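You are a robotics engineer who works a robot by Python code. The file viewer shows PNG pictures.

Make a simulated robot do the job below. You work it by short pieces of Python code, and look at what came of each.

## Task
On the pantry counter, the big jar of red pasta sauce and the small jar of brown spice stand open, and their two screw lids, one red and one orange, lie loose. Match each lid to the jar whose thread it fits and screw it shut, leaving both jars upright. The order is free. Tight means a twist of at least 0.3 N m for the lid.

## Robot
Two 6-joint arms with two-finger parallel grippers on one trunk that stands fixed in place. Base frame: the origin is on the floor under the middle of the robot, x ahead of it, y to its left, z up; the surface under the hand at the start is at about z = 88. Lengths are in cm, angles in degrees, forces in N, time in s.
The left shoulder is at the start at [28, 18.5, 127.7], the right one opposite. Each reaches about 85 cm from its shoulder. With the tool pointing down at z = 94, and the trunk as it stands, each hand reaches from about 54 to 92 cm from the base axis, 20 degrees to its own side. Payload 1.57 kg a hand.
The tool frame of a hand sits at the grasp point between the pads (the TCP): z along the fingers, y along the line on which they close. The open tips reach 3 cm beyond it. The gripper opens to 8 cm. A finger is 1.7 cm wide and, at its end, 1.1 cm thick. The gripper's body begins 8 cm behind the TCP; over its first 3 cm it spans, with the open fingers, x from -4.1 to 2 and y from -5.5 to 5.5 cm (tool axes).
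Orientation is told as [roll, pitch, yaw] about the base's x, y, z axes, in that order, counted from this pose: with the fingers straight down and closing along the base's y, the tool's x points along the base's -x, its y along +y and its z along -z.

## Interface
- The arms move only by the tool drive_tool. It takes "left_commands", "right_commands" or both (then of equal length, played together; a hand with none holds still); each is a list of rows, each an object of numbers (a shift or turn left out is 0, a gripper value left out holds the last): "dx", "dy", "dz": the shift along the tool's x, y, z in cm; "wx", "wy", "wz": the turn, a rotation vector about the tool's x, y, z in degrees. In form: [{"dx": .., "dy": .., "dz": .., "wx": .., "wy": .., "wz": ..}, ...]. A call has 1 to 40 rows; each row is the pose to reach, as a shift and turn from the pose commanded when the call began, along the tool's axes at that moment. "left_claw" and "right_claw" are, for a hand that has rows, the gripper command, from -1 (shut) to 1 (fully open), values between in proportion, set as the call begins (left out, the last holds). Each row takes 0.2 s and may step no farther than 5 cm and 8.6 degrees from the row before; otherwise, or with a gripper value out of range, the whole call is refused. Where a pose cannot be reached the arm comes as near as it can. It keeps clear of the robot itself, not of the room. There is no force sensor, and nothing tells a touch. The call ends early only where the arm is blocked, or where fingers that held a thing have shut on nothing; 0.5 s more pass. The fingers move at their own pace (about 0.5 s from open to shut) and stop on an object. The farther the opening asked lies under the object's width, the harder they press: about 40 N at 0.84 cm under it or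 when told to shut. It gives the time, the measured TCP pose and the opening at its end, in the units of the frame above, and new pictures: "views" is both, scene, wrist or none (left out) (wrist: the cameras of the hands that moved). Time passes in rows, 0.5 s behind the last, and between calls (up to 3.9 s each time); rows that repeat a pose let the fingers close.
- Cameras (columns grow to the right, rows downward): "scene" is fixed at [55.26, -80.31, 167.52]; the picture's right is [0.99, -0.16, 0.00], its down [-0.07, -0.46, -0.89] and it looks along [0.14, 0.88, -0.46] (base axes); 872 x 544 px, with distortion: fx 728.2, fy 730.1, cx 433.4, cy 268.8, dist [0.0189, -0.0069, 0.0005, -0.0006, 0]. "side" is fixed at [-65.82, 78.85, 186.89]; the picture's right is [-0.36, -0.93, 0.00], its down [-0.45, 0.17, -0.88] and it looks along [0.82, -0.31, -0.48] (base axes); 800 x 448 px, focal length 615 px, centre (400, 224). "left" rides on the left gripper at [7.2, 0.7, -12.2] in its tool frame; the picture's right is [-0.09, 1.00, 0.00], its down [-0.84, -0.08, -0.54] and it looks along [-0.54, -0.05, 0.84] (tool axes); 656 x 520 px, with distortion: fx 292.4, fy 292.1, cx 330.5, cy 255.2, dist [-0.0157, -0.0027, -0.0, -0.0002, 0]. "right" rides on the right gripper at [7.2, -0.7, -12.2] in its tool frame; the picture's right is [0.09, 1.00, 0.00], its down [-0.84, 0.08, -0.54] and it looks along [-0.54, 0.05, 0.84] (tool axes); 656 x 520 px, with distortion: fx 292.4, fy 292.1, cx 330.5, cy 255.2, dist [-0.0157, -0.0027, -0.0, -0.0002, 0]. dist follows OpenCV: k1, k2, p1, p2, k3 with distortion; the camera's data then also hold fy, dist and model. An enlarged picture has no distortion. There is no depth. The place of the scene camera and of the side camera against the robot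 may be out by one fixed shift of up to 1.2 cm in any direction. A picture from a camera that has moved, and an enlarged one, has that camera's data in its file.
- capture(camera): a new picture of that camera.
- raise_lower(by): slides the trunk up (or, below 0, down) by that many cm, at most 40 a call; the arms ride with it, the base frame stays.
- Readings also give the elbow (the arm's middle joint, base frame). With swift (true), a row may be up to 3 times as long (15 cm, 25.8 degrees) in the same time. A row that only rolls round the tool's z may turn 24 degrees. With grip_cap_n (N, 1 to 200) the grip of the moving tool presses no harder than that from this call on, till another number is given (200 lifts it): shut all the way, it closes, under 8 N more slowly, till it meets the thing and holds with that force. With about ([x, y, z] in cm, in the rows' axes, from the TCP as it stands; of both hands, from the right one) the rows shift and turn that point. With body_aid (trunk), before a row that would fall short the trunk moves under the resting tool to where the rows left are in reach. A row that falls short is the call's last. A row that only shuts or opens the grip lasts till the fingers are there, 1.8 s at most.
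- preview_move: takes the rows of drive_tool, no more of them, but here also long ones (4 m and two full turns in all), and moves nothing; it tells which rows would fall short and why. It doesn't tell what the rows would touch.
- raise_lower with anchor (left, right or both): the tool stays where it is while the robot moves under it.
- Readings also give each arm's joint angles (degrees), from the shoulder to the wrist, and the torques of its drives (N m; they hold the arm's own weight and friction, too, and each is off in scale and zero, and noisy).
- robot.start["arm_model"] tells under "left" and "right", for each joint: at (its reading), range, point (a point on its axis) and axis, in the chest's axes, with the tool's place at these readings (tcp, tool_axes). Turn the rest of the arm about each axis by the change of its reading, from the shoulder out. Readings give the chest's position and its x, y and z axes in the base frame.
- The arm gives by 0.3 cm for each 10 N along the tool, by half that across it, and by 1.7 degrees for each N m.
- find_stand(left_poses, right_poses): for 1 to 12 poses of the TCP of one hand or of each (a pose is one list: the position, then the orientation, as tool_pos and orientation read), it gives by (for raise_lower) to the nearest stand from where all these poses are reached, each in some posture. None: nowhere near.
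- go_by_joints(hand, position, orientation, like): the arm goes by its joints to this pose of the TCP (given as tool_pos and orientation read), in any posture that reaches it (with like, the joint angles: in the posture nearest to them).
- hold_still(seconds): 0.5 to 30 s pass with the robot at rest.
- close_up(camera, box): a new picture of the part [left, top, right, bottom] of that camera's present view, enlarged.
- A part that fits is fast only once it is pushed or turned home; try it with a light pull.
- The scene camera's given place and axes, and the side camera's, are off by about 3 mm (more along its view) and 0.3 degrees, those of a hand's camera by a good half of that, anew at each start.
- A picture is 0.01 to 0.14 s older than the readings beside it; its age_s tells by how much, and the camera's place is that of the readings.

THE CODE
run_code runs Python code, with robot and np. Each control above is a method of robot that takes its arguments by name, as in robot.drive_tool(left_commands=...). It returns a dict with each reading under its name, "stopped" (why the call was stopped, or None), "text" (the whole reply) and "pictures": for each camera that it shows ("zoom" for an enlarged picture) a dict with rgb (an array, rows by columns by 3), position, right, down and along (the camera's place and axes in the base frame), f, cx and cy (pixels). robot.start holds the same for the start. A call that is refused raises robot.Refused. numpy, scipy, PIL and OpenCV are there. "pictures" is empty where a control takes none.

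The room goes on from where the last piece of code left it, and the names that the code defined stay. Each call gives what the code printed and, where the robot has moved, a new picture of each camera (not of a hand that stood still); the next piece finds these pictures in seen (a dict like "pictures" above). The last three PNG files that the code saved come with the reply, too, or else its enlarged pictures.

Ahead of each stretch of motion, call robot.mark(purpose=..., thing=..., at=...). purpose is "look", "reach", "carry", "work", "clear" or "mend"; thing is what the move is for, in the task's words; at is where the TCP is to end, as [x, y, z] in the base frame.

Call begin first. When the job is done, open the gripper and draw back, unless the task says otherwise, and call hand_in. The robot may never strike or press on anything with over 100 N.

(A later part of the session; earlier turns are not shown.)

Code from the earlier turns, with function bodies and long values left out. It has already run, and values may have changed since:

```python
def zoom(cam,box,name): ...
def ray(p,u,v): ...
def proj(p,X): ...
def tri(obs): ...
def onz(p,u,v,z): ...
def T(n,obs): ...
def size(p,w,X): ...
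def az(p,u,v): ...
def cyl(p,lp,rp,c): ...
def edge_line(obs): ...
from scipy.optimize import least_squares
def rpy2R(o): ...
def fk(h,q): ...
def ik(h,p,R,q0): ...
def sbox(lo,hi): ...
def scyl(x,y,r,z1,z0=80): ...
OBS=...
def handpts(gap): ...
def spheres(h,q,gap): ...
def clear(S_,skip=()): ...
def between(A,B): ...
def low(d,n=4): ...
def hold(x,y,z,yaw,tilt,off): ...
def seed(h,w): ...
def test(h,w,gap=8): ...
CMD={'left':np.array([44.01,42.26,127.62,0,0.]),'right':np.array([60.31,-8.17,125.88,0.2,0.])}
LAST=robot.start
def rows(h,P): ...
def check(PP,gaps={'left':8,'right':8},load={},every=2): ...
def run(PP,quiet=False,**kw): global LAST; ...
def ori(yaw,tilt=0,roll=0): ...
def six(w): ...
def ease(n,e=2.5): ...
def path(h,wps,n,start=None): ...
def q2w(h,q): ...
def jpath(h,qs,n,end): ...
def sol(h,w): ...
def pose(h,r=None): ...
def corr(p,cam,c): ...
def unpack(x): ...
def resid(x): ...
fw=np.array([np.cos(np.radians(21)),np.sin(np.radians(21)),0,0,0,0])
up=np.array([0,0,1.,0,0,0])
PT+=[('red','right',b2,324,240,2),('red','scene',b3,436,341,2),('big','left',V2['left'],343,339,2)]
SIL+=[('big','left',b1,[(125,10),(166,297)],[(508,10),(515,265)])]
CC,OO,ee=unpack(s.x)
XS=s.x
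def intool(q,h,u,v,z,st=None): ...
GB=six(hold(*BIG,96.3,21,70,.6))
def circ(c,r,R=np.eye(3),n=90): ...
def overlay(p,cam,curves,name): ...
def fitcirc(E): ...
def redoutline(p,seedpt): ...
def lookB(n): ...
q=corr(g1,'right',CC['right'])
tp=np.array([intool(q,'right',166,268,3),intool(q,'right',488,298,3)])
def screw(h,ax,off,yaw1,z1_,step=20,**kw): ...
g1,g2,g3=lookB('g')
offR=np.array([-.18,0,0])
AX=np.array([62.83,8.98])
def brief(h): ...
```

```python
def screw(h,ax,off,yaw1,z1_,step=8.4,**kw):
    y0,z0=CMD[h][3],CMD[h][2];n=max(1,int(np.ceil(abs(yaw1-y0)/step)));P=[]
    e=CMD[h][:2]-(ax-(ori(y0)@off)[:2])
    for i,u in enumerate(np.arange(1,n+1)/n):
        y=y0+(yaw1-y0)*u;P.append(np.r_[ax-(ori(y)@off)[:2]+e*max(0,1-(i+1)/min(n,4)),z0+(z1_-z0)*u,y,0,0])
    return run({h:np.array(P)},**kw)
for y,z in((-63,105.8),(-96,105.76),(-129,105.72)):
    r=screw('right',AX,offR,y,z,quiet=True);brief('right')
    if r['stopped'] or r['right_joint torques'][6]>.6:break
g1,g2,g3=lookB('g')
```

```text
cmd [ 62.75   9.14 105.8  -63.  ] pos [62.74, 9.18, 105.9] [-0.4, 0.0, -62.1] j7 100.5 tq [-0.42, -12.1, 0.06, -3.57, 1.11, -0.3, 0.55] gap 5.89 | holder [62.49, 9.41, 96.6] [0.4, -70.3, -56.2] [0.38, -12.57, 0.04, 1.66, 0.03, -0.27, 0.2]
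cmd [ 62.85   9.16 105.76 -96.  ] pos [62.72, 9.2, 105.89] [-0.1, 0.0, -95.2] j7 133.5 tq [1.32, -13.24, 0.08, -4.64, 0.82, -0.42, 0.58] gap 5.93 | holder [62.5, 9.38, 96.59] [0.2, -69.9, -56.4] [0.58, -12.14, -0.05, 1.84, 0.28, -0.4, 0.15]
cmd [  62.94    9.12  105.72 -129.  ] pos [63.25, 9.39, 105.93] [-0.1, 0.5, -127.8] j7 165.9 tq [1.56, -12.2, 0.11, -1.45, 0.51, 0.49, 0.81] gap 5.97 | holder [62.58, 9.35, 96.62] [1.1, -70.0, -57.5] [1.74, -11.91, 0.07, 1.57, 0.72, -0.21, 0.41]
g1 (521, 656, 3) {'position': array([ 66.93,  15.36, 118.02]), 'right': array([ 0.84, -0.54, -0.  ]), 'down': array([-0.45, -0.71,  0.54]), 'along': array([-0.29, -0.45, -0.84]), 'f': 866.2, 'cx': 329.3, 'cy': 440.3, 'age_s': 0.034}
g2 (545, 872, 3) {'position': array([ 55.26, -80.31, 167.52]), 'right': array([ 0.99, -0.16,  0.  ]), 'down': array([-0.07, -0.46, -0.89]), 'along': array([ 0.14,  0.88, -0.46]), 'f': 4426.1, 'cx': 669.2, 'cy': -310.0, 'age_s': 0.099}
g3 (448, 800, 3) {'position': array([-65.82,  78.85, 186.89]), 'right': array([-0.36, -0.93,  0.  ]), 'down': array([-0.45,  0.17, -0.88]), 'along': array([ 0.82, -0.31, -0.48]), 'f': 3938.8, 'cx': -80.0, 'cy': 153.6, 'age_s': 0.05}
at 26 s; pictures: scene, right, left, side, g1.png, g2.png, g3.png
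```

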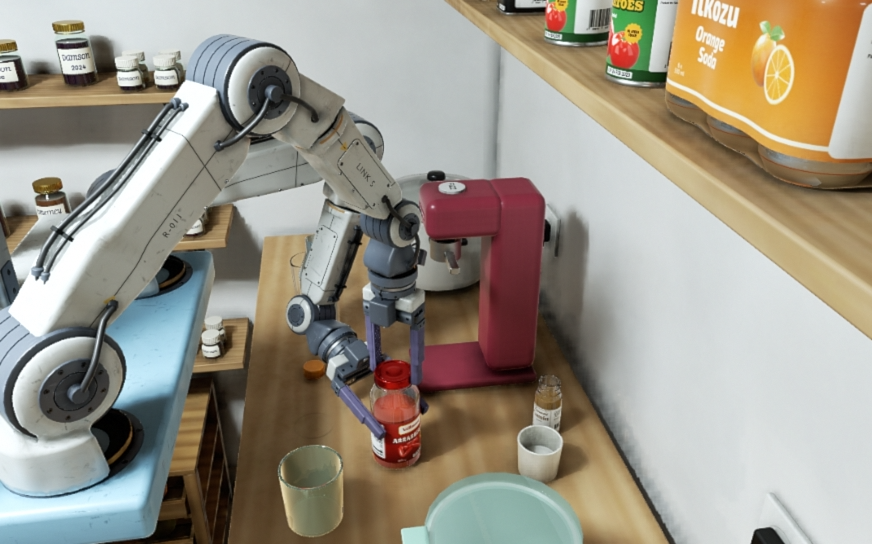

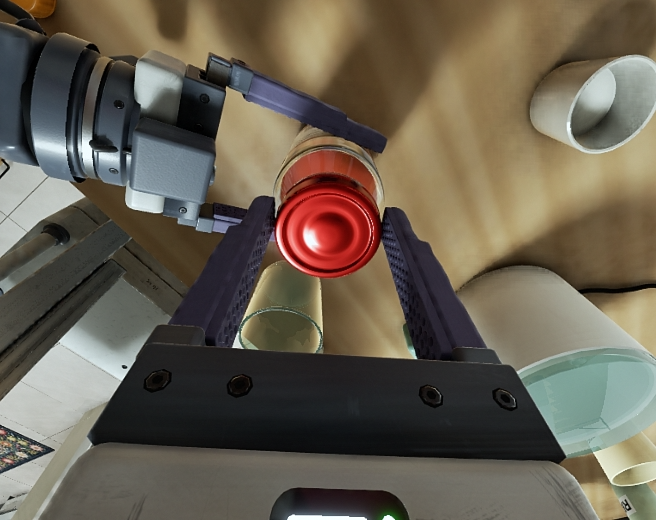

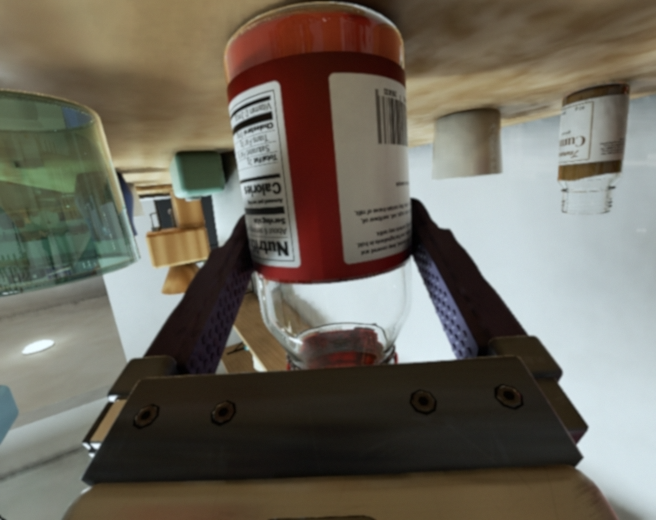

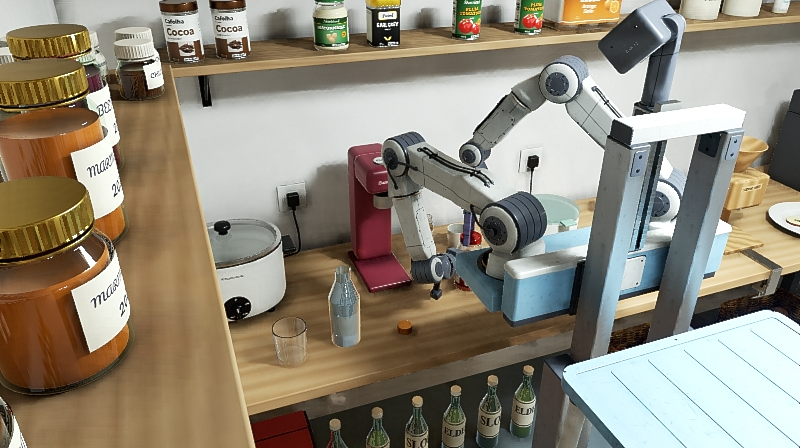

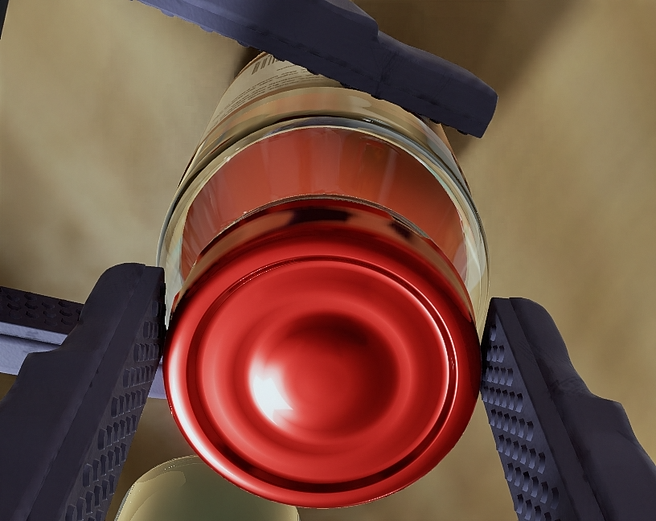

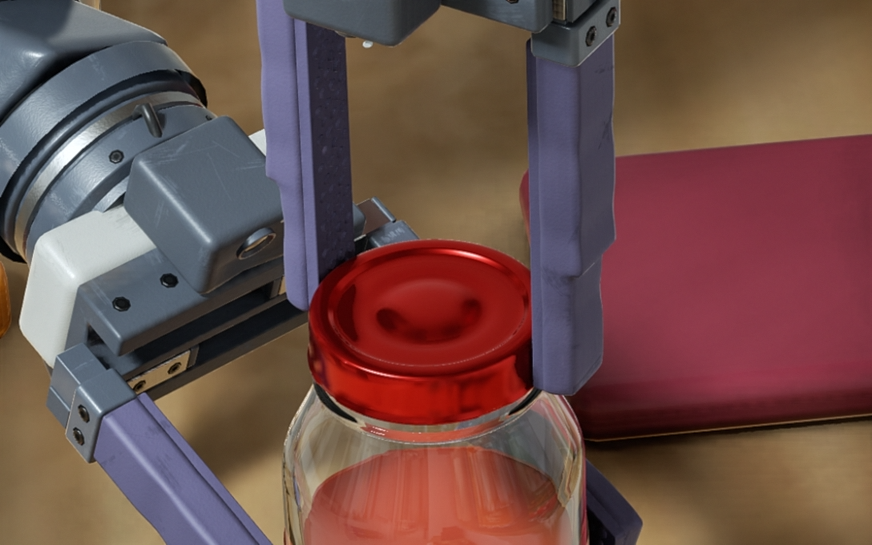

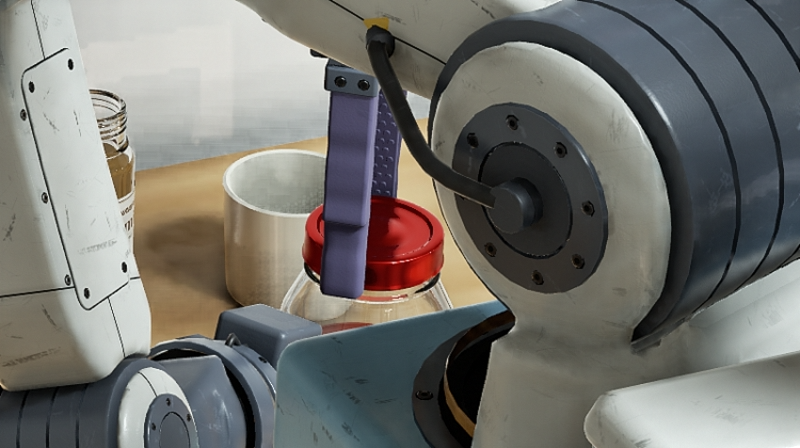

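```python
OBS['cup']=scyl(83.93,1.87,3.45,94.1)
SP=OO['spice'][:2].copy()
GS=six(hold(*SP,92.1,-1,60,1.5));dS=np.r_[ori(-1,60)[:,2],0,0,0]
preS=GS-5.5*dS
qS=sol('right',preS);print(preS,qS)
upR=CMD['right']+[0.3,-.5,7,10,0,0]
qU=ik('right',upR[:3],ori(*upR[3:]),LAST['right_joint angles'])[0]
n0,n1=3,29
Pr0=np.array([CMD['right']+(upR-CMD['right'])*np.array([u,u,u,u*u,0,0]) for u in(.2,.6,1)])
sv=(CMD['right'].copy(),LAST);CMD['right']=upR;LAST=dict(LAST);LAST['right_joint angles']=list(qU)
Pr1=jpath('right',[[-32,38,0,100,8,27,110],[-32,54,0,96,27,-12,40],qS],n1,preS)
CMD['right'],LAST=sv
wlb=[hold(63.2,9.5,98,-54,70,.6),hold(65.5,18,100.1,-26,70,.6),hold(67.3,31,100.6,10,70,.6),hold(72.3,41.2,100.6,24,70,.6),hold(80.2,46.2,98.8,21.3,70,.6),GB-.15*up]
Pl=np.vstack([[CMD['left']]*n0,path('left',wlb,n1)])
PP={'left':Pl,'right':np.vstack([Pr0,Pr1])}
check(PP,gaps={'left':7.5,'right':7},load={'left':(.6,3.85,-8.4,7.7)},every=1)
```

```text
[81.82 10.98 95.6  -1.   60.    0.  ] [-41.02  74.08   0.    86.84  52.5  -46.94 -17.41]
left max step 2.16 6.06
right max step 2.81 8.44
0  l [ 63.   9.  96. -55.  70.   0.] q[ 20.  76. 128. -68. -78. -24.] table -0.2, platform 6.6 | r [  63.    9.  107. -129.    0.    0.] q[-38.  40. 102.  -0.  38. 167.] shead 7.3, lever 7.4 | arms 2.8
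1  l [ 63.   9.  96. -55.  70.   0.] q[ 20.  76. 128. -68. -78. -24.] table -0.2, platform 6.6 | r [  63.    9.  110. -125.    0.    0.] q[-38.  37. 102.  -0.  42. 163.] shead 7.3, lever 9.5 | arms 4.9
2  l [ 63.   9.  96. -55.  70.   0.] q[ 20.  76. 128. -68. -78. -24.] table -0.2, platform 6.6 | r [  63.    9.  113. -119.    0.    0.] q[-38.  34. 101.  -0.  46. 157.] shead 7.4, lever 12.0 | arms 6.4
3  l [ 63.  10.  97. -55.  70.   0.] q[ 20.  75. 129. -68. -78. -24.] table 0.2, platform 6.8 | r [  63.    9.  113. -118.   -0.    0.] q[-37.  34. 101.   0.  45. 155.] shead 7.4, lever 12.0 | arms 6.7
4  l [ 63.  10.  98. -54.  70.   0.] q[ 21.  73. 131. -68. -78. -24.] table 1.4, platform 7.1 | r [  64.    9.  112. -115.   -2.    0.] q[-37.  34. 101.   1.  44. 151.] shead 7.4, lever 12.0 | arms 6.4
5  l [ 63.  11.  99. -52.  70.   0.] q[ 22.  72. 132. -67. -78. -23.] table 2.2, platform 7.4 | r [  65.    9.  112. -109.   -4.    1.] q[-35.  34. 101.   2.  41. 143.] shead 7.5, lever 12.0 | arms 6.5
6  l [ 63.  12.  99. -48.  70.   0.] q[ 23.  71. 134. -65. -79. -24.] table 2.7, platform 6.8 | r [  67.    9.  112. -104.   -6.    3.] q[-34.  35. 101.   3.  38. 136.] shead 7.6, lever 11.9 | arms 7.3
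7  l [ 64.  13. 100. -43.  70.   0.] q[ 24.  71. 136. -61. -82. -25.] table 3.2, platform 6.0 | r [ 68.   9. 111. -99.  -8.   5.] q[-33.  36. 100.   4.  35. 129.] shead 7.7, lever 11.5 | arms 8.0
8  l [ 64.  15. 100. -37.  70.   0.] q[ 25.  71. 138. -57. -85. -25.] table 3.5, platform 5.1 | r [ 69.   9. 111. -93.  -9.   7.] q[-33.  37. 100.   6.  32. 122.] shead 7.9, lever 10.8 | arms 7.6
9  l [ 65.  17. 100. -31.  70.   0.] q[ 26.  71. 139. -52. -88. -25.] table 3.7, sbase 4.1 | r [ 70.   9. 111. -87. -10.  10.] q[-32.  37. 100.   7.  29. 115.] shead 7.9, lever 10.1 | arms 7.2
10  l [ 65.  18. 100. -25.  70.   0.] q[ 27.  72. 140. -48. -91. -24.] sbase 2.8, table 3.8 | r [ 71.  10. 110. -82. -10.  13.] q[-32.  38. 100.   8.  26. 108.] shead 7.9, lever 9.1 | arms 7.1
11  l [ 65.  20. 100. -20.  70.   0.] q[ 27.  72. 141. -44. -93. -23.] sbase 1.9, platform 3.6 | r [ 72.  11. 110. -76. -10.  16.] q[-32.  39. 100.  10.  23. 101.] shead 7.9, lever 8.2 | arms 7.2
12  l [ 66.  22. 101. -15.  70.   0.] q[ 27.  72. 142. -39. -96. -22.] sbase 1.9, platform 3.3 | r [ 73.  11. 109. -71.  -9.  20.] q[-32.  41.  99.  12.  19.  94.] lever 7.4, shead 7.9 | arms 7.7
13  l [ 66.  24. 101.  -9.  70.   0.] q[ 27.  72. 142. -34. -99. -20.] sbase 2.0, platform 3.3 | r [ 74.  12. 109. -66.  -7.  23.] q[-32.  42.  99.  13.  15.  87.] lever 6.8, shead 8.0 | arms 8.6
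14  l [ 66.  25. 101.  -4.  70.   0.] q[  26.   72.  143.  -28. -101.  -17.] sbase 2.1, platform 3.3 | r [ 75.  12. 108. -61.  -5.  26.] q[-32.  43.  99.  15.  12.  81.] lever 6.3, shead 8.1 | arms 10.0
15  l [ 66.  27. 101.   1.  70.   0.] q[  26.   72.  143.  -23. -102.  -14.] sbase 2.1, platform 3.4 | r [ 76.  12. 107. -57.  -2.  29.] q[-32.  45.  98.  17.   8.  74.] lever 6.0, shead 8.2 | arms 11.7
16  l [ 66.  29. 101.   6.  70.   0.] q[  26.   71.  142.  -19. -102.  -11.] sbase 2.2, snoz 3.3 | r [ 77.  13. 107. -54.   1.  31.] q[-32.  47.  98.  18.   4.  67.] lever 5.9, shead 8.3 | arms 11.9
17  l [ 67.  31. 101.  10.  70.   0.] q[  26.   71.  141.  -16. -101.   -9.] sbase 2.2, snoz 3.0 | r [ 78.  13. 106. -51.   5.  33.] q[-32.  48.  98.  20.   0.  61.] lever 5.9, scol 8.3 | arms 11.5
18  l [ 67.  32. 101.  13.  70.   0.] q[ 27.  70. 140. -13. -99.  -7.] sbase 2.2, snoz 2.9 | r [ 79.  13. 105. -48.   9.  35.] q[-32.  50.  97.  22.  -4.  54.] lever 5.9, scol 8.2 | arms 11.5
19  l [ 68.  34. 101.  16.  70.   0.] q[ 27.  69. 138. -10. -97.  -5.] sbase 2.2, snoz 3.1 | r [ 80.  12. 105. -46.  13.  36.] q[-32.  52.  97.  24.  -7.  48.] lever 5.7, cup 8.1 | arms 11.9
20  l [ 69.  36. 101.  19.  70.   0.] q[ 27.  68. 136.  -8. -94.  -3.] sbase 2.2, snoz 3.3 | r [ 81.  12. 104. -43.  18.  37.] q[-32.  54.  96.  26. -11.  42.] lever 5.7, cup 7.0 | arms 12.7
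21  l [ 70.  38. 101.  21.  70.   0.] q[ 28.  67. 133.  -6. -91.  -2.] sbase 2.2, snoz 3.9 | r [ 81.  12. 103. -41.  23.  37.] q[-32.  55.  96.  29. -15.  35.] lever 5.8, cup 5.9 | arms 13.7
22  l [ 71.  39. 101.  23.  70.   0.] q[ 29.  67. 131.  -5. -87.  -2.] sbase 2.2, table 4.3 | r [ 82.  12. 102. -39.  27.  37.] q[-32.  57.  95.  31. -18.  29.] cup 5.1, lever 5.8 | arms 14.9
23  l [ 72.  41. 101.  24.  70.   0.] q[ 29.  66. 128.  -5. -84.  -1.] sbase 2.2, table 4.3 | r [ 83.  11. 102. -37.  32.  36.] q[-33.  59.  94.  33. -22.  23.] cup 4.4, lever 5.9 | arms 16.0
24  l [ 73.  42. 101.  24.  70.   0.] q[ 30.  66. 125.  -6. -81.  -1.] sbase 2.7, table 4.2 | r [ 83.  11. 101. -34.  37.  34.] q[-34.  61.  93.  36. -26.  17.] cup 3.8, lever 6.0 | arms 16.8
25  l [ 75.  43. 101.  23.  70.   0.] q[ 31.  66. 120.  -8. -77.  -1.] sbase 3.4, table 4.1 | r [ 83.  11. 100. -31.  42.  32.] q[-35.  63.  92.  39. -29.  11.] cup 3.2, lever 6.1 | arms 16.9
26  l [ 76.  44. 100.  23.  70.   0.] q[ 32.  67. 116.  -9. -73.  -0.] table 3.7, chandle 4.2 | r [ 83.  11.  99. -27.  47.  28.] q[-36.  65.  91.  41. -33.   5.] cup 2.7, lever 6.3 | arms 16.2
27  l [ 78.  45. 100.  22.  70.   0.] q[ 32.  68. 111. -10. -69.   0.] table 3.3, chandle 3.5 | r [ 83.  11.  98. -22.  51.  23.] q[-37.  68.  90.  44. -37.  -1.] cup 2.3, lever 6.1 | arms 15.3
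28  l [79. 46. 99. 21. 70.  0.] q[ 32.  70. 107. -11. -67.   1.] table 2.7, chandle 3.1 | r [ 83.  11.  97. -16.  55.  17.] q[-39.  70.  89.  47. -40.  -7.] cup 1.8, lever 6.3 | arms 14.4
29  l [80. 46. 98. 21. 70.  0.] q[ 32.  72. 104. -11. -66.   1.] table 1.5, bottle 3.3 | r [82. 11. 96. -8. 58.  8.] q[-40.  72.  88.  50. -44. -13.] cup 1.4, table 6.0 | arms 13.5
30  l [81. 46. 97. 21. 70.  0.] q[ 32.  74. 101. -11. -65.   1.] table 0.3, bottle 3.1 | r [82. 11. 96. -3. 60.  2.] q[-41.  74.  87.  52. -46. -16.] cup 1.1, table 5.1 | arms 12.9
31  l [81. 46. 96. 21. 70.  0.] q[ 32.  75. 100. -11. -65.   1.] table -0.2, bottle 3.1 | r [82. 11. 96. -1. 60.  0.] q[-41.  74.  87.  53. -47. -17.] cup 1.0, table 4.8 | arms 12.8
every row is in reach
at 26 s; pictures: scene, side
```

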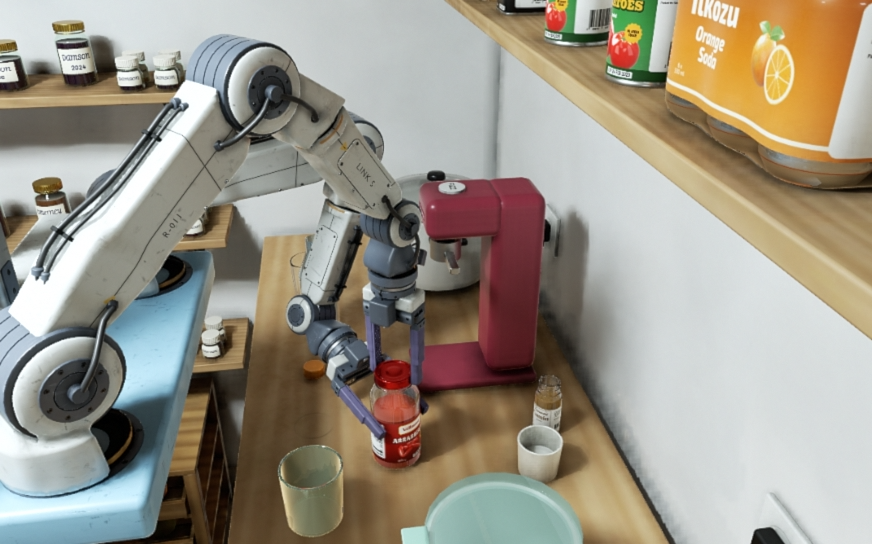

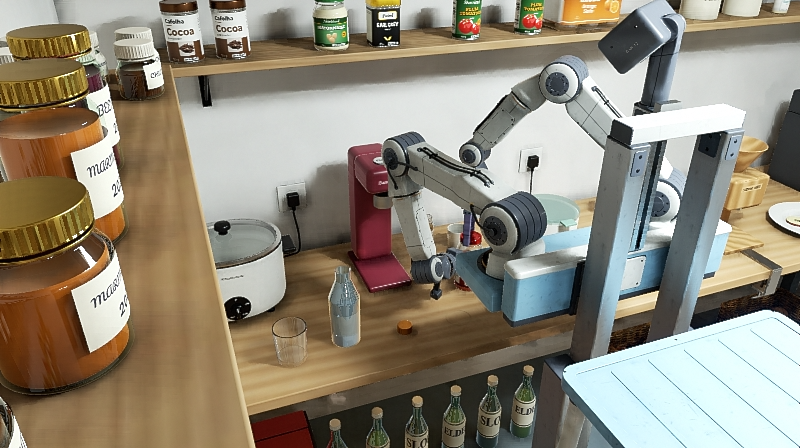

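```python
OBS['spice']=scyl(*SP,2.2,98.1)
preS=GS-6.5*dS;qS=sol('right',preS)
upR=CMD['right']+[0.5,-.3,8.5,12,0,0]
robot.mark(purpose='clear',thing='red lid',at=[float(x) for x in upR[:3]])
run({'right':np.array([CMD['right']])},right_claw=.78,grip_cap_n=200)
if LAST['right_finger_gap']>6.7:
    run({'right':np.array([CMD['right']+(upR-CMD['right'])*np.array([u*u,u*u,u,u*u,0,0]) for u in(.15,.45,.8,1)])})
    PP={'left':path('left',wlb,29),'right':jpath('right',[[-31,35.5,0,102,8,27,108],[-33,51,0,100,27,-14,40],qS],29,preS)}
    check(PP,gaps={'left':7.5,'right':6},load={'left':(.6,3.85,-8.4,7.7)},every=2)
g2=zoom('scene',[335,335,455,425],'g2');g3=zoom('side',[420,200,530,270],'g3')
```

```text
left cmd [ 62.68   9.46  96.31 -55.    70.     0.  ] pos [62.62, 9.48, 96.58] [0.1, -70.1, -55.2] gap 7.53 
   q [20.3, 75.9, 0.0, 128.6, -68.4, -77.9, -24.3] tq [-0.05, -12.1, -0.1, 1.66, 0.13, -0.15, 0.03]
right cmd [  62.94    9.12  105.72 -129.      0.      0.  ] pos [63.1, 9.19, 105.88] [0.2, 0.1, -129.4] gap 7.07 
   q [-38.4, 42.0, 0.0, 101.9, -0.3, 35.9, 167.9] tq [-0.3, -12.8, 0.12, -3.53, -0.01, 0.03, 0.06]
t 26.6 chest [27.94, 0.02, 127.67]
left cmd [ 62.68   9.46  96.31 -55.    70.     0.  ] pos [62.62, 9.47, 96.57] [0.2, -70.1, -55.1] gap 7.53 
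   q [20.2, 75.9, 0.0, 128.7, -68.3, -77.9, -24.3] tq [0.52, -12.15, -0.11, 1.77, -0.06, -0.13, -0.01]
right cmd [  63.44    8.82  114.22 -117.      0.      0.  ] pos [63.52, 8.78, 114.37] [-0.1, 0.1, -117.3] gap 7.07 
   q [-37.4, 32.6, 0.0, 99.0, 0.1, 48.4, 154.7] tq [-0.09, -12.63, 0.08, -4.52, -0.02, 0.02, 0.02]
t 28.0 chest [27.95, 0.02, 127.67]
left max step 2.16 6.06
right max step 1.23 8.26
0  l [ 63.  10.  97. -55.  70.   0.] q[ 20.  75. 129. -68. -78. -24.] table 0.2, platform 6.8 | r [  64.    9.  114. -116.   -0.    0.] q[-37.  32.  99.   0.  48. 153.] shead 7.5, platform 13.1 | arms 5.9
2  l [ 63.  11.  99. -52.  70.   0.] q[ 22.  72. 132. -67. -78. -23.] table 2.2, platform 7.4 | r [  65.    8.  114. -108.   -4.    1.] q[-35.  33. 101.   2.  43. 142.] shead 8.0, lever 13.0 | arms 7.9
4  l [ 64.  13. 100. -43.  70.   0.] q[ 24.  71. 136. -61. -82. -25.] table 3.2, platform 6.0 | r [ 67.   8. 113. -98.  -7.   5.] q[-33.  34. 102.   4.  36. 127.] shead 8.7, lever 12.1 | arms 9.3
6  l [ 65.  17. 100. -31.  70.   0.] q[ 26.  71. 139. -52. -88. -25.] table 3.7, sbase 4.1 | r [ 70.   8. 112. -87.  -9.  10.] q[-31.  35. 102.   7.  30. 114.] shead 9.2, lever 11.0 | arms 8.7
8  l [ 65.  20. 100. -20.  70.   0.] q[ 27.  72. 141. -44. -93. -23.] sbase 1.9, platform 3.6 | r [ 71.   9. 111. -76. -10.  17.] q[-31.  36. 102.  10.  23. 100.] lever 9.1, shead 9.1 | arms 9.1
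10  l [ 66.  24. 101.  -9.  70.   0.] q[ 27.  72. 142. -34. -99. -20.] sbase 2.0, platform 3.3 | r [ 73.  11. 110. -66.  -7.  24.] q[-31.  39. 102.  13.  15.  86.] lever 7.5, shead 9.2 | arms 10.3
12  l [ 66.  27. 101.   1.  70.   0.] q[  26.   72.  143.  -23. -102.  -14.] sbase 2.1, platform 3.4 | r [ 75.  12. 109. -57.  -2.  30.] q[-32.  42. 102.  17.   7.  73.] lever 6.5, shead 9.3 | arms 12.6
14  l [ 67.  31. 101.  10.  70.   0.] q[  26.   71.  141.  -16. -101.   -9.] sbase 2.2, snoz 3.0 | r [ 77.  12. 108. -51.   5.  35.] q[-32.  45. 101.  14.  -1.  66.] lever 6.2, scol 9.2 | arms 12.5
16  l [ 68.  34. 101.  16.  70.   0.] q[ 27.  69. 138. -10. -97.  -5.] sbase 2.2, snoz 3.1 | r [ 79.  12. 106. -45.  14.  37.] q[-33.  49. 101.  23.  -9.  49.] lever 6.1, spice 7.7 | arms 12.2
18  l [ 70.  38. 101.  21.  70.   0.] q[ 28.  67. 133.  -6. -91.  -2.] sbase 2.2, snoz 3.9 | r [ 80.  12. 104. -41.  23.  38.] q[-33.  52. 100.  28. -17.  36.] spice 5.4, lever 5.6 | arms 13.4
20  l [ 72.  41. 101.  24.  70.   0.] q[ 29.  66. 128.  -5. -84.  -1.] sbase 2.2, table 4.3 | r [ 81.  12. 103. -36.  33.  36.] q[-34.  56.  98.  33. -24.  24.] spice 3.6, lever 5.3 | arms 14.9
22  l [ 75.  43. 101.  23.  70.   0.] q[ 31.  66. 120.  -8. -77.  -1.] sbase 3.4, table 4.1 | r [ 82.  12. 101. -31.  42.  32.] q[-36.  61.  96.  38. -31.  12.] spice 2.5, cup 4.8 | arms 16.4
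24  l [ 78.  45. 100.  22.  70.   0.] q[ 32.  68. 111. -10. -69.   0.] table 3.3, chandle 3.5 | r [ 82.  12.  99. -22.  51.  23.] q[-38.  66.  94.  44. -38.  -0.] spice 2.2, cup 3.5 | arms 15.0
26  l [80. 46. 98. 21. 70.  0.] q[ 32.  72. 104. -11. -66.   1.] table 1.5, bottle 3.3 | r [81. 11. 97. -8. 58.  8.] q[-41.  71.  91.  50. -45. -12.] cup 2.2, spice 2.7 | arms 13.2
28  l [81. 46. 96. 21. 70.  0.] q[ 32.  75. 100. -11. -65.   1.] table -0.2, bottle 3.1 | r [81. 11. 96. -1. 60.  0.] q[-42.  73.  89.  53. -48. -16.] cup 1.7, spice 3.1 | arms 12.5
every row is in reach
g2 (545, 872, 3) {'position': array([ 55.26, -80.31, 167.52]), 'right': array([ 0.99, -0.16,  0.  ]), 'down': array([-0.07, -0.46, -0.89]), 'along': array([ 0.14,  0.88, -0.46]), 'f': 4430.1, 'cx': 669.4, 'cy': -401.6, 'age_s': 0.117}
g3 (448, 800, 3) {'position': array([-65.82,  78.85, 186.89]), 'right': array([-0.36, -0.93,  0.  ]), 'down': array([-0.45,  0.17, -0.88]), 'along': array([ 0.82, -0.31, -0.48]), 'f': 3938.8, 'cx': -80.0, 'cy': 153.6, 'age_s': 0.067}
at 28 s; pictures: scene, right, side, g2.png, g3.png
```

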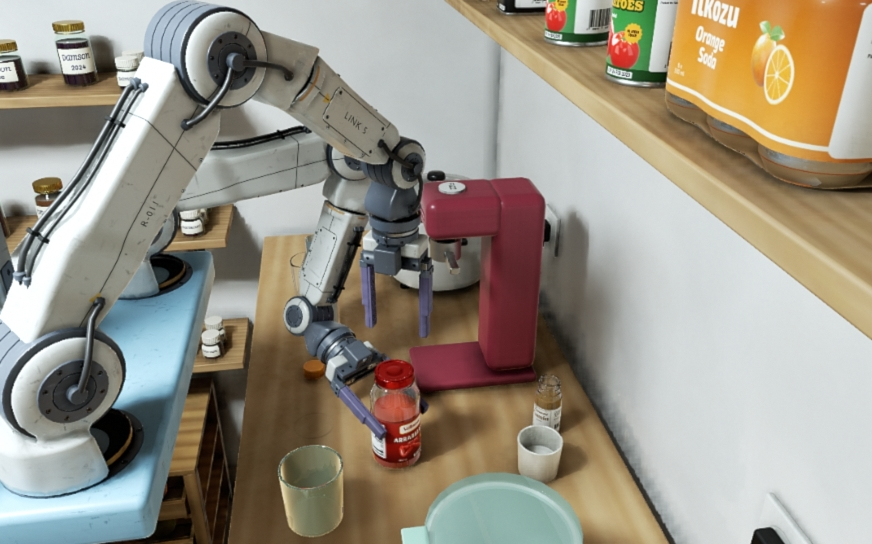

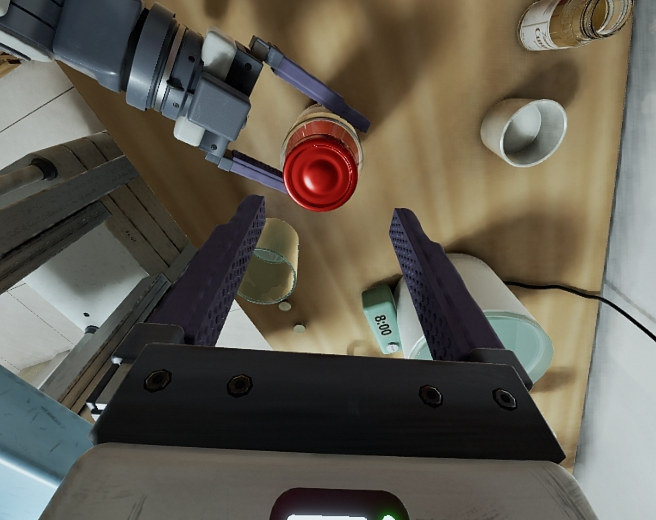

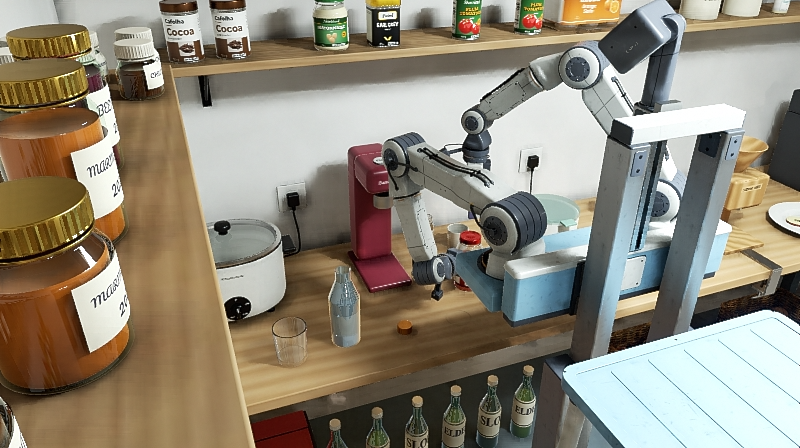

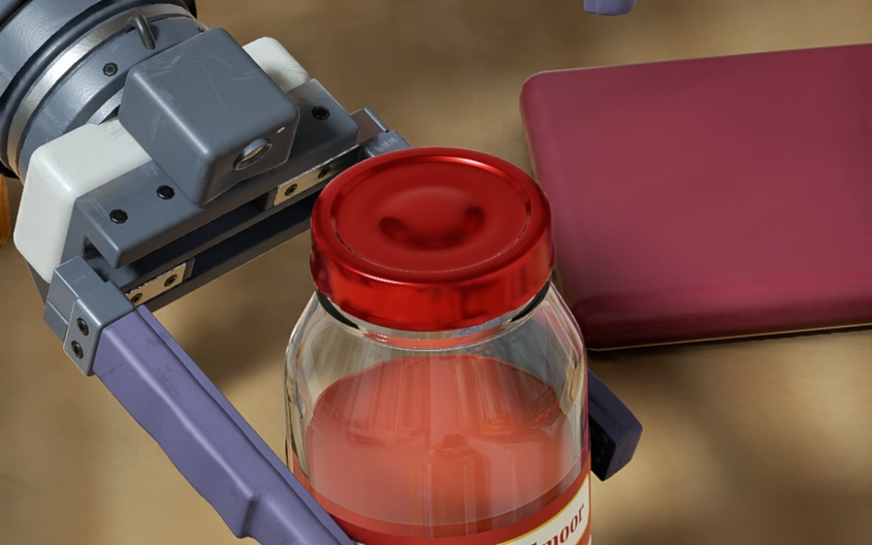

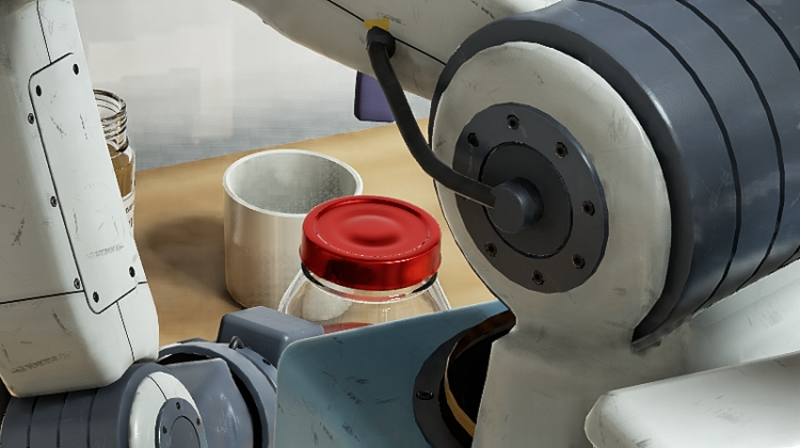

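```python
robot.mark(purpose='carry',thing='big jar of pasta sauce back to its place (left hand), while the right hand reaches for the small spice jar',at=[float(x) for x in (GB-.15*up)[:3]])
run(PP,right_claw=.48)
ST9=LAST
h1=zoom('right',[220,110,440,280],'h1')
h2=zoom('scene',[440,340,600,490],'h2')
h3=zoom('scene',[360,235,520,345],'h3')
```

```text
left cmd [80.67 46.36 96.36 21.   70.    0.  ] pos [80.54, 46.34, 96.57] [0.2, -70.0, 20.9] gap 7.53 
   q [31.6, 74.5, 0.0, 100.9, -10.9, -65.5, 0.8] tq [-0.36, -18.35, -0.05, -2.07, -0.01, -1.59, 0.0]
right cmd [80.95 11.   96.1  -1.   60.    0.  ] pos [81.03, 10.96, 96.28] [-0.2, -60.0, -1.2] gap 5.86 
   q [-41.8, 72.8, 0.0, 89.0, 53.0, -47.8, -16.8] tq [-0.28, -15.17, 0.09, -2.91, -0.08, -0.71, 0.01]
t 34.2 chest [27.96, 0.04, 127.68]
h1 (521, 656, 3) {'position': array([66.67, 10.69, 96.01]), 'right': array([-0.02,  1.  , -0.08]), 'down': array([-0.05,  0.08,  1.  ]), 'along': array([1.  , 0.03, 0.05]), 'f': 866.2, 'cx': 329.3, 'cy': 440.3, 'age_s': 0.037}
h2 (545, 872, 3) {'position': array([ 55.26, -80.31, 167.52]), 'right': array([ 0.99, -0.16,  0.  ]), 'down': array([-0.07, -0.46, -0.89]), 'along': array([ 0.14,  0.88, -0.46]), 'f': 2659.0, 'cx': 120.0, 'cy': -259.1, 'age_s': 0.103}
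h3 (545, 872, 3) {'position': array([ 55.26, -80.31, 167.52]), 'right': array([ 0.99, -0.16,  0.  ]), 'down': array([-0.07, -0.46, -0.89]), 'along': array([ 0.14,  0.88, -0.46]), 'f': 3618.1, 'cx': 403.0, 'cy': 167.5, 'age_s': 0.103}
at 34 s; pictures: scene, right, left, side, h1.png, h2.png, h3.png
```

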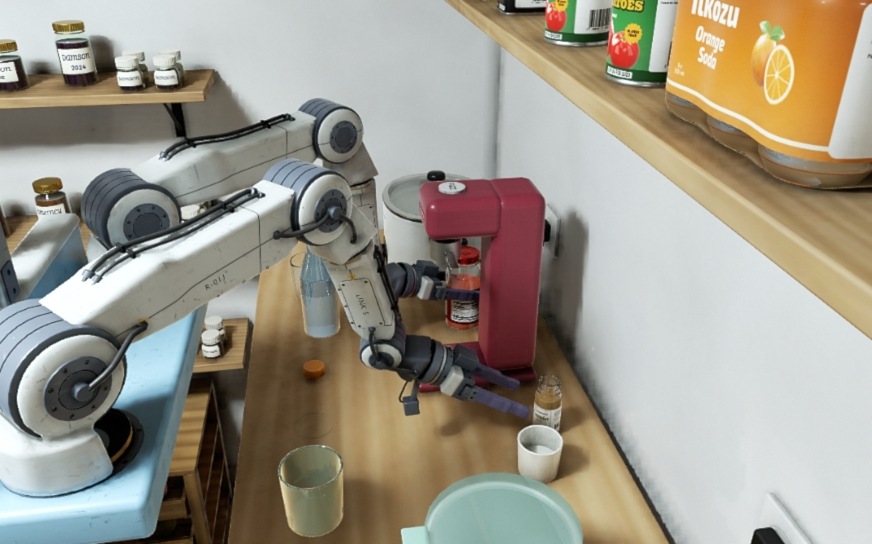

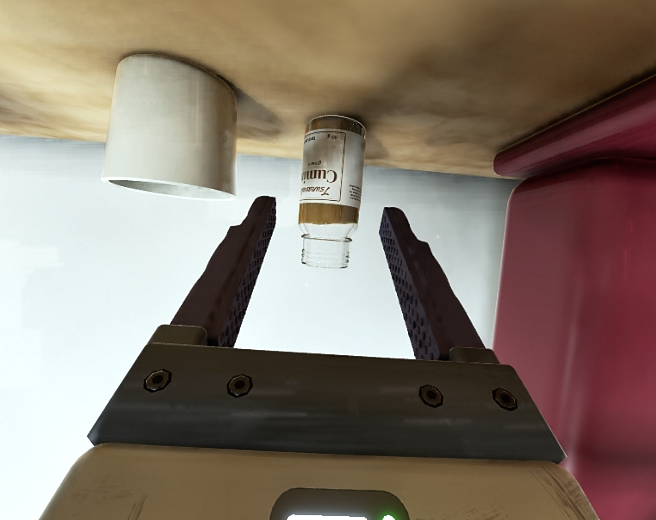

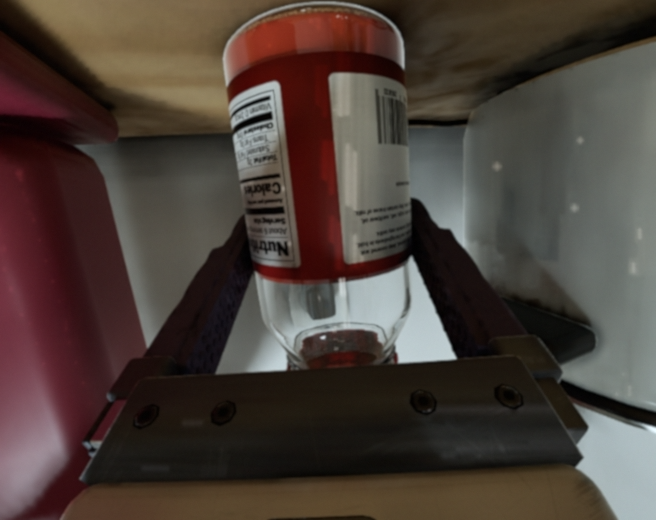

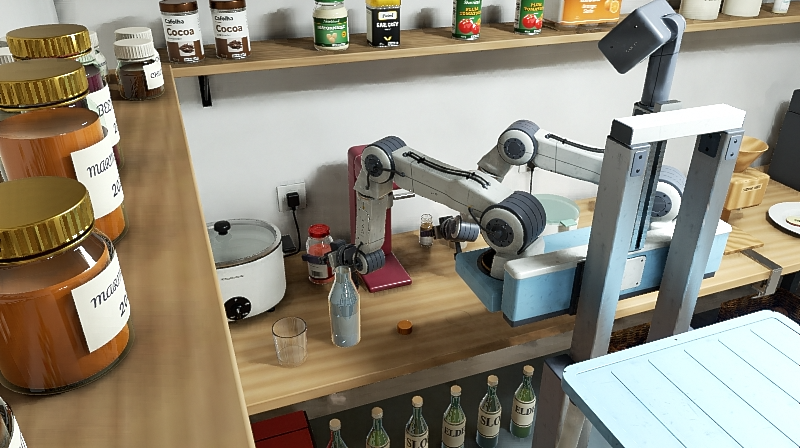

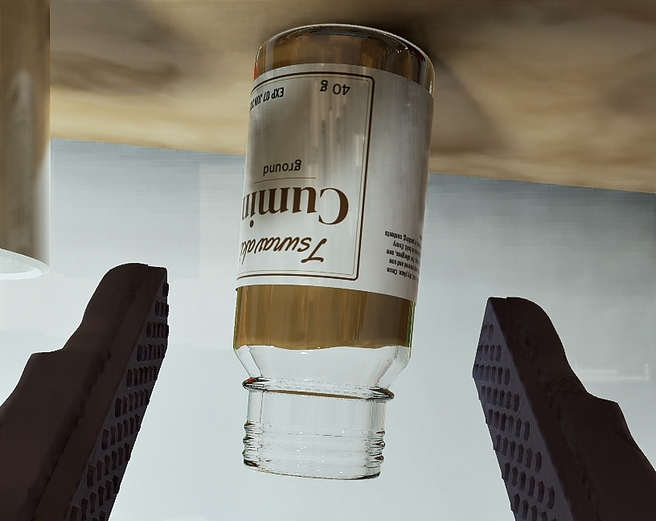

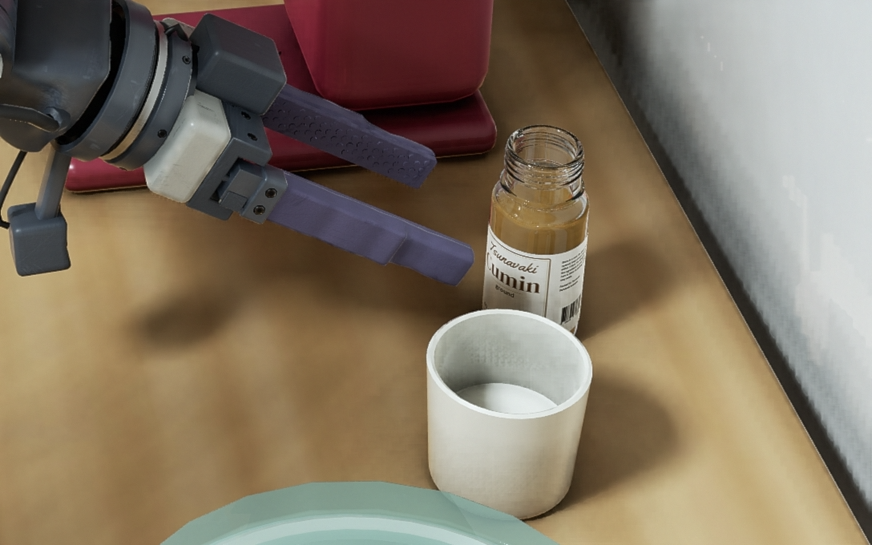

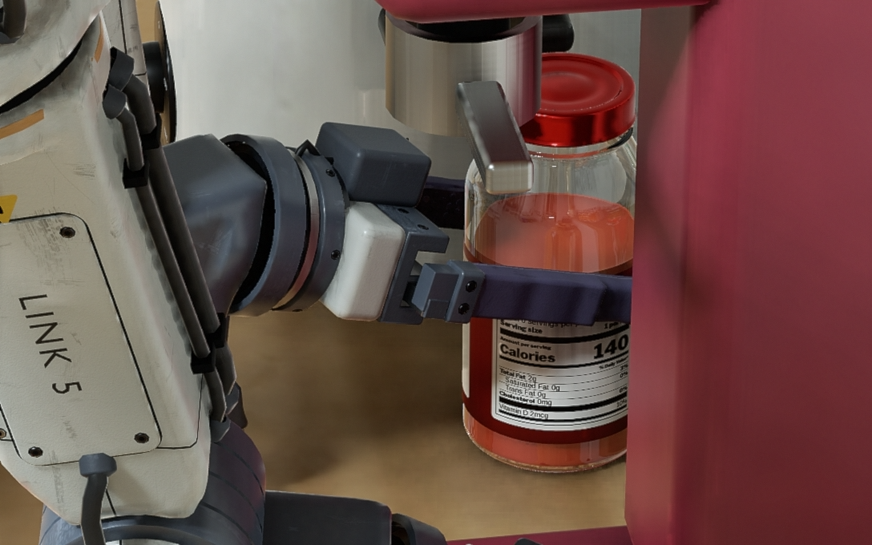

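```python
PT+=[('spice','right',h1,312,467,3)]
SIL+=[('spice','right',h1,[(250,85),(236,287)],[(433,97),(415,302)])]
s=least_squares(resid,XS);CC,OO,ee=unpack(s.x);XS=s.x
print('rms',np.sqrt((s.fun**2).mean()),np.abs(s.fun).max());print(OO);print(ee)
q=corr(h1,'right',CC['right']);cyl(q,*SIL[-1][3:],OO['spice'])
def atx(q,u,v,x):
    o,d=ray(q,u,v);return o+d*(x-o[0])/d[0]
print('bead',atx(q,243,384,87.8),atx(q,394,397,87.8),'shoulder',atx(q,233,345,87.8),'bottom',atx(q,345,24,86.1),'top',atx(q,312,467,87.9))
SP=OO['spice'][:2].copy();ORG=OO['orange'][:2].copy()
GS=six(hold(*SP,92.1,-1,60,1.5))
outL=GB-4.2*fw+1.0*up
PP={'left':path('left',[outL],6),'right':path('right',[GS],6)}
check(PP,gaps={'left':8,'right':5.86},every=1)
sv=(dict(CMD),LAST);LAST=dict(LAST)
for h in PP:
    CMD[h]=PP[h][-1];LAST[h+'_joint angles']=list(ik(h,CMD[h][:3],ori(*CMD[h][3:]),LAST[h+'_joint angles'])[0])
preO=six([*ORG,94,75,0]);qO=sol('left',preO);print(qO,LAST['left_joint angles'])
P2={'left':jpath('left',[[30,60,0,122,-7,-52,12],[31,52,0,133,-3,-28,30],qO],18,preO)}
check(P2,gaps={'left':6,'right':4.3},every=1)
CMD.update(sv[0]);LAST=sv[1]
```

```text
rms 0.652669332019806 3.1371509412295295
{'orange': array([50.18, 32.91, 89.69]), 'red': array([50.2 , 14.77, 89.23]), 'spice': array([87.99, 11.01, 97.84]), 'big': array([ 81.21,  46.58, 103.81]), 'cup': array([84.04,  1.94, 93.86])}
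[-0.35 -0.28  0.06  3.81  2.19  0.07  1.91 -8.89  1.86  3.38]
az [-5.38 -5.28] [6.46 6.47] diam 4.40 centre [87.99 11.01]
bead [87.8   9.19 95.85] [87.8  12.9  95.86] shoulder [87.8   8.88 94.93] bottom [86.1  10.94 87.79] top [87.9  11.04 97.75]
left max step 1.21 0.0
right max step 1.83 0.0
0  l [80. 46. 96. 21. 70.  0.] q[ 32.  75. 101. -11. -66.   1.] table 2.9, bottle 3.0 | r [81. 11. 96. -1. 60.  0.] q[-41.  73.  88.  53. -47. -17.] cup 1.6, spice 2.8 | arms 12.6
1  l [80. 46. 97. 21. 70.  0.] q[ 32.  74. 103. -11. -67.   1.] bottle 2.7, table 3.1 | r [82. 11. 95. -1. 60.  0.] q[-41.  75.  86.  53. -47. -18.] cup 1.6, spice 2.1 | arms 12.9
2  l [79. 46. 97. 21. 70.  0.] q[ 32.  73. 106. -11. -69.   0.] bottle 2.4, table 3.4 | r [84. 11. 94. -1. 60.  0.] q[-39.  77.  81.  53. -45. -20.] spice 1.1, cup 1.5 | arms 13.5
3  l [78. 45. 97. 21. 70.  0.] q[ 33.  72. 109. -12. -71.  -0.] bottle 2.3, bneck 3.5 | r [85. 11. 94. -1. 60.  0.] q[-38.  80.  76.  54. -43. -23.] spice 0.6, cup 1.4 | arms 14.2
4  l [77. 45. 97. 21. 70.  0.] q[ 33.  72. 110. -12. -72.  -1.] bottle 2.3, bneck 3.4 | r [86. 11. 93. -1. 60.  0.] q[-38.  82.  72.  54. -42. -24.] spice 0.6, cup 1.4 | arms 14.7
5  l [77. 45. 98. 21. 70.  0.] q[ 33.  72. 111. -12. -73.  -1.] bottle 2.3, bneck 3.4 | r [87. 11. 93. -1. 60.  0.] q[-37.  82.  71.  54. -41. -25.] spice 0.5, cup 1.4 | arms 14.9
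every row is in reach
[ 33.05  50.45   0.   138.81   0.02  -9.25  41.92] [np.float64(32.950487022221516), np.float64(71.91287989671514), np.float64(0.0), np.float64(110.78376592560909), np.float64(-11.764772073738827), np.float64(-72.63024897477581), np.float64(-0.5922590060208904)]
left max step 2.81 5.86
0  l [77. 45. 98. 22. 69. -1.] q[ 33.  71. 111. -12. -72.  -0.] bottle 2.5, bneck 3.5 | arms 14.8
1  l [77. 44. 98. 25. 67. -4.] q[ 32.  70. 113. -11. -70.   1.] bottle 3.1, bneck 3.8 | arms 14.7
2  l [76. 44. 98. 30. 64. -7.] q[ 31.  67. 115. -10. -66.   3.] bottle 4.3, bneck 4.3 | arms 14.6
3  l [ 75.  43.  98.  33.  60. -10.] q[ 31.  65. 117.  -9. -62.   6.] bneck 4.8, bottle 5.4 | arms 14.5
4  l [ 74.  42.  98.  37.  55. -12.] q[ 30.  63. 119.  -8. -58.   8.] bneck 5.3, scol 5.6 | arms 14.5
5  l [ 73.  42.  98.  40.  51. -14.] q[ 30.  61. 121.  -7. -54.  11.] bneck 5.7, snoz 5.9 | arms 14.5
6  l [ 72.  41.  97.  43.  47. -15.] q[ 30.  59. 123.  -7. -50.  13.] sbase 5.7, bottle 5.8 | arms 14.6
7  l [ 70.  41.  97.  46.  42. -15.] q[ 30.  58. 125.  -6. -46.  16.] sbase 5.2, bottle 5.4 | arms 14.7
8  l [ 68.  40.  97.  49.  37. -15.] q[ 30.  56. 127.  -5. -43.  19.] sbase 4.8, bottle 5.1 | arms 14.8
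9  l [ 66.  40.  96.  52.  32. -15.] q[ 30.  55. 129.  -5. -39.  22.] sbase 4.3, bottle 4.6 | arms 14.9
10  l [ 64.  39.  96.  55.  28. -15.] q[ 31.  53. 130.  -4. -35.  25.] bottle 3.7, sbase 3.8 | arms 14.8
11  l [ 62.  38.  95.  58.  23. -13.] q[ 31.  52. 132.  -3. -30.  28.] bottle 3.0, table 3.8 | arms 14.8
12  l [ 60.  37.  95.  61.  18. -11.] q[ 31.  52. 134.  -3. -26.  31.] bottle 2.9, table 3.3 | arms 14.9
13  l [57. 36. 94. 65. 13. -9.] q[ 32.  51. 135.  -2. -22.  34.] table 3.0, bottle 3.3 | arms 15.2
14  l [55. 35. 94. 68.  8. -6.] q[ 32.  51. 137.  -1. -17.  37.] table 2.9, bottle 4.4 | arms 15.3
15  l [52. 34. 94. 72.  3. -3.] q[ 33.  51. 138.  -1. -13.  40.] table 2.9, bottle 6.0 | arms 15.4
16  l [51. 33. 94. 74.  1. -1.] q[ 33.  50. 139.  -0. -10.  41.] table 3.0, bottle 6.8 | arms 15.5
17  l [50. 33. 94. 75.  0.  0.] q[ 33.  50. 139.   0.  -9.  42.] table 3.1, bottle 7.2 | arms 15.5
every row is in reach
at 34 s; pictures: scene, side
```

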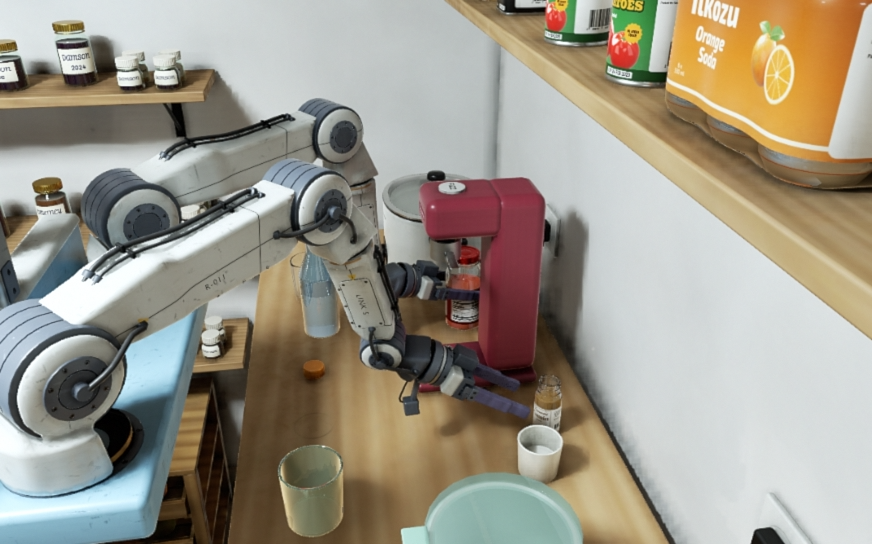

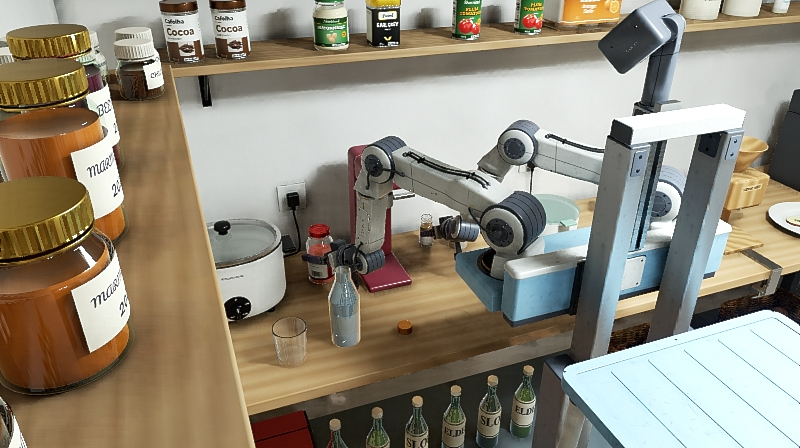

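```python
OBS['big']=scyl(81.2,46.56,3.81,104)
preO=six([*ORG,94,80,0])
wl=[GB-2*fw+.3*up,GB-4.4*fw+1.1*up,GB-7.6*fw+2.3*up+[0,0,0,5,-6,-2],[66,39,98,48,36,-12],[57,35.2,96,67,13,-8],preO]
PP={'left':path('left',wl,20)}
check(PP,gaps={'left':8,'right':5.86},every=1)
```

```text
left max step 2.44 6.29
0  l [80. 46. 96. 21. 70.  0.] q[ 32.  75. 101. -11. -66.   1.] big 0.1, table 2.9 | arms 12.5
1  l [79. 46. 97. 21. 70.  0.] q[ 32.  74. 105. -11. -68.   0.] big 0.1, bottle 2.5 | arms 12.6
2  l [77. 45. 97. 21. 70.  0.] q[ 33.  72. 110. -12. -72.  -1.] big 0.7, bottle 2.3 | arms 12.7
3  l [75. 44. 98. 23. 67. -1.] q[ 33.  68. 117. -10. -72.  -1.] big 1.8, bottle 3.5 | arms 12.5
4  l [73. 43. 99. 27. 63. -3.] q[ 32.  65. 122.  -7. -69.   0.] big 3.2, bneck 4.9 | arms 12.2
5  l [72. 43. 99. 31. 58. -4.] q[ 31.  62. 125.  -5. -65.   2.] big 4.5, bottle 4.8 | arms 11.9
6  l [70. 42. 99. 34. 53. -7.] q[ 30.  59. 127.  -4. -60.   4.] bottle 4.9, big 5.8 | arms 11.8
7  l [69. 41. 99. 38. 49. -9.] q[ 30.  57. 129.  -3. -55.   7.] bottle 5.2, bneck 6.2 | arms 11.7
8  l [ 68.  40.  98.  42.  44. -11.] q[ 29.  55. 130.  -3. -50.  10.] bottle 5.3, bneck 6.2 | arms 11.6
9  l [ 67.  40.  98.  45.  39. -12.] q[ 29.  53. 132.  -2. -45.  14.] bottle 5.4, bneck 6.1 | arms 11.5
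10  l [ 65.  39.  98.  49.  34. -12.] q[ 28.  51. 133.   0. -40.  17.] bottle 5.3, bneck 5.9 | arms 11.3
11  l [ 64.  38.  98.  53.  30. -12.] q[ 28.  50. 134.   3. -36.  20.] bottle 5.2, sbase 5.6 | arms 10.9
12  l [ 62.  37.  97.  57.  25. -11.] q[ 28.  49. 135.   4. -31.  23.] bottle 4.8, sbase 5.5 | arms 10.3
13  l [ 60.  36.  97.  61.  20. -10.] q[ 28.  48. 136.   5. -26.  26.] bottle 4.5, table 5.2 | arms 9.9
14  l [58. 36. 96. 65. 15. -9.] q[ 28.  48. 137.   5. -23.  30.] bottle 4.6, table 4.7 | arms 9.8
15  l [56. 35. 96. 69. 11. -7.] q[ 29.  48. 138.   4. -19.  35.] table 4.3, bottle 5.0 | arms 9.8
16  l [54. 34. 95. 73.  7. -5.] q[ 30.  48. 138.   3. -16.  39.] table 3.9, bottle 5.8 | arms 10.0
17  l [52. 33. 95. 77.  3. -2.] q[ 32.  49. 139.   2. -12.  43.] table 3.4, bottle 6.7 | arms 10.3
18  l [51. 33. 94. 79.  1. -1.] q[ 33.  50. 139.   1. -10.  46.] table 3.2, bottle 7.1 | arms 10.5
19  l [50. 33. 94. 80. -0.  0.] q[ 33.  50. 139.   0.  -9.  47.] table 3.1, bottle 7.2 | arms 10.6
every row is in reach
at 34 s; pictures: scene, side
```

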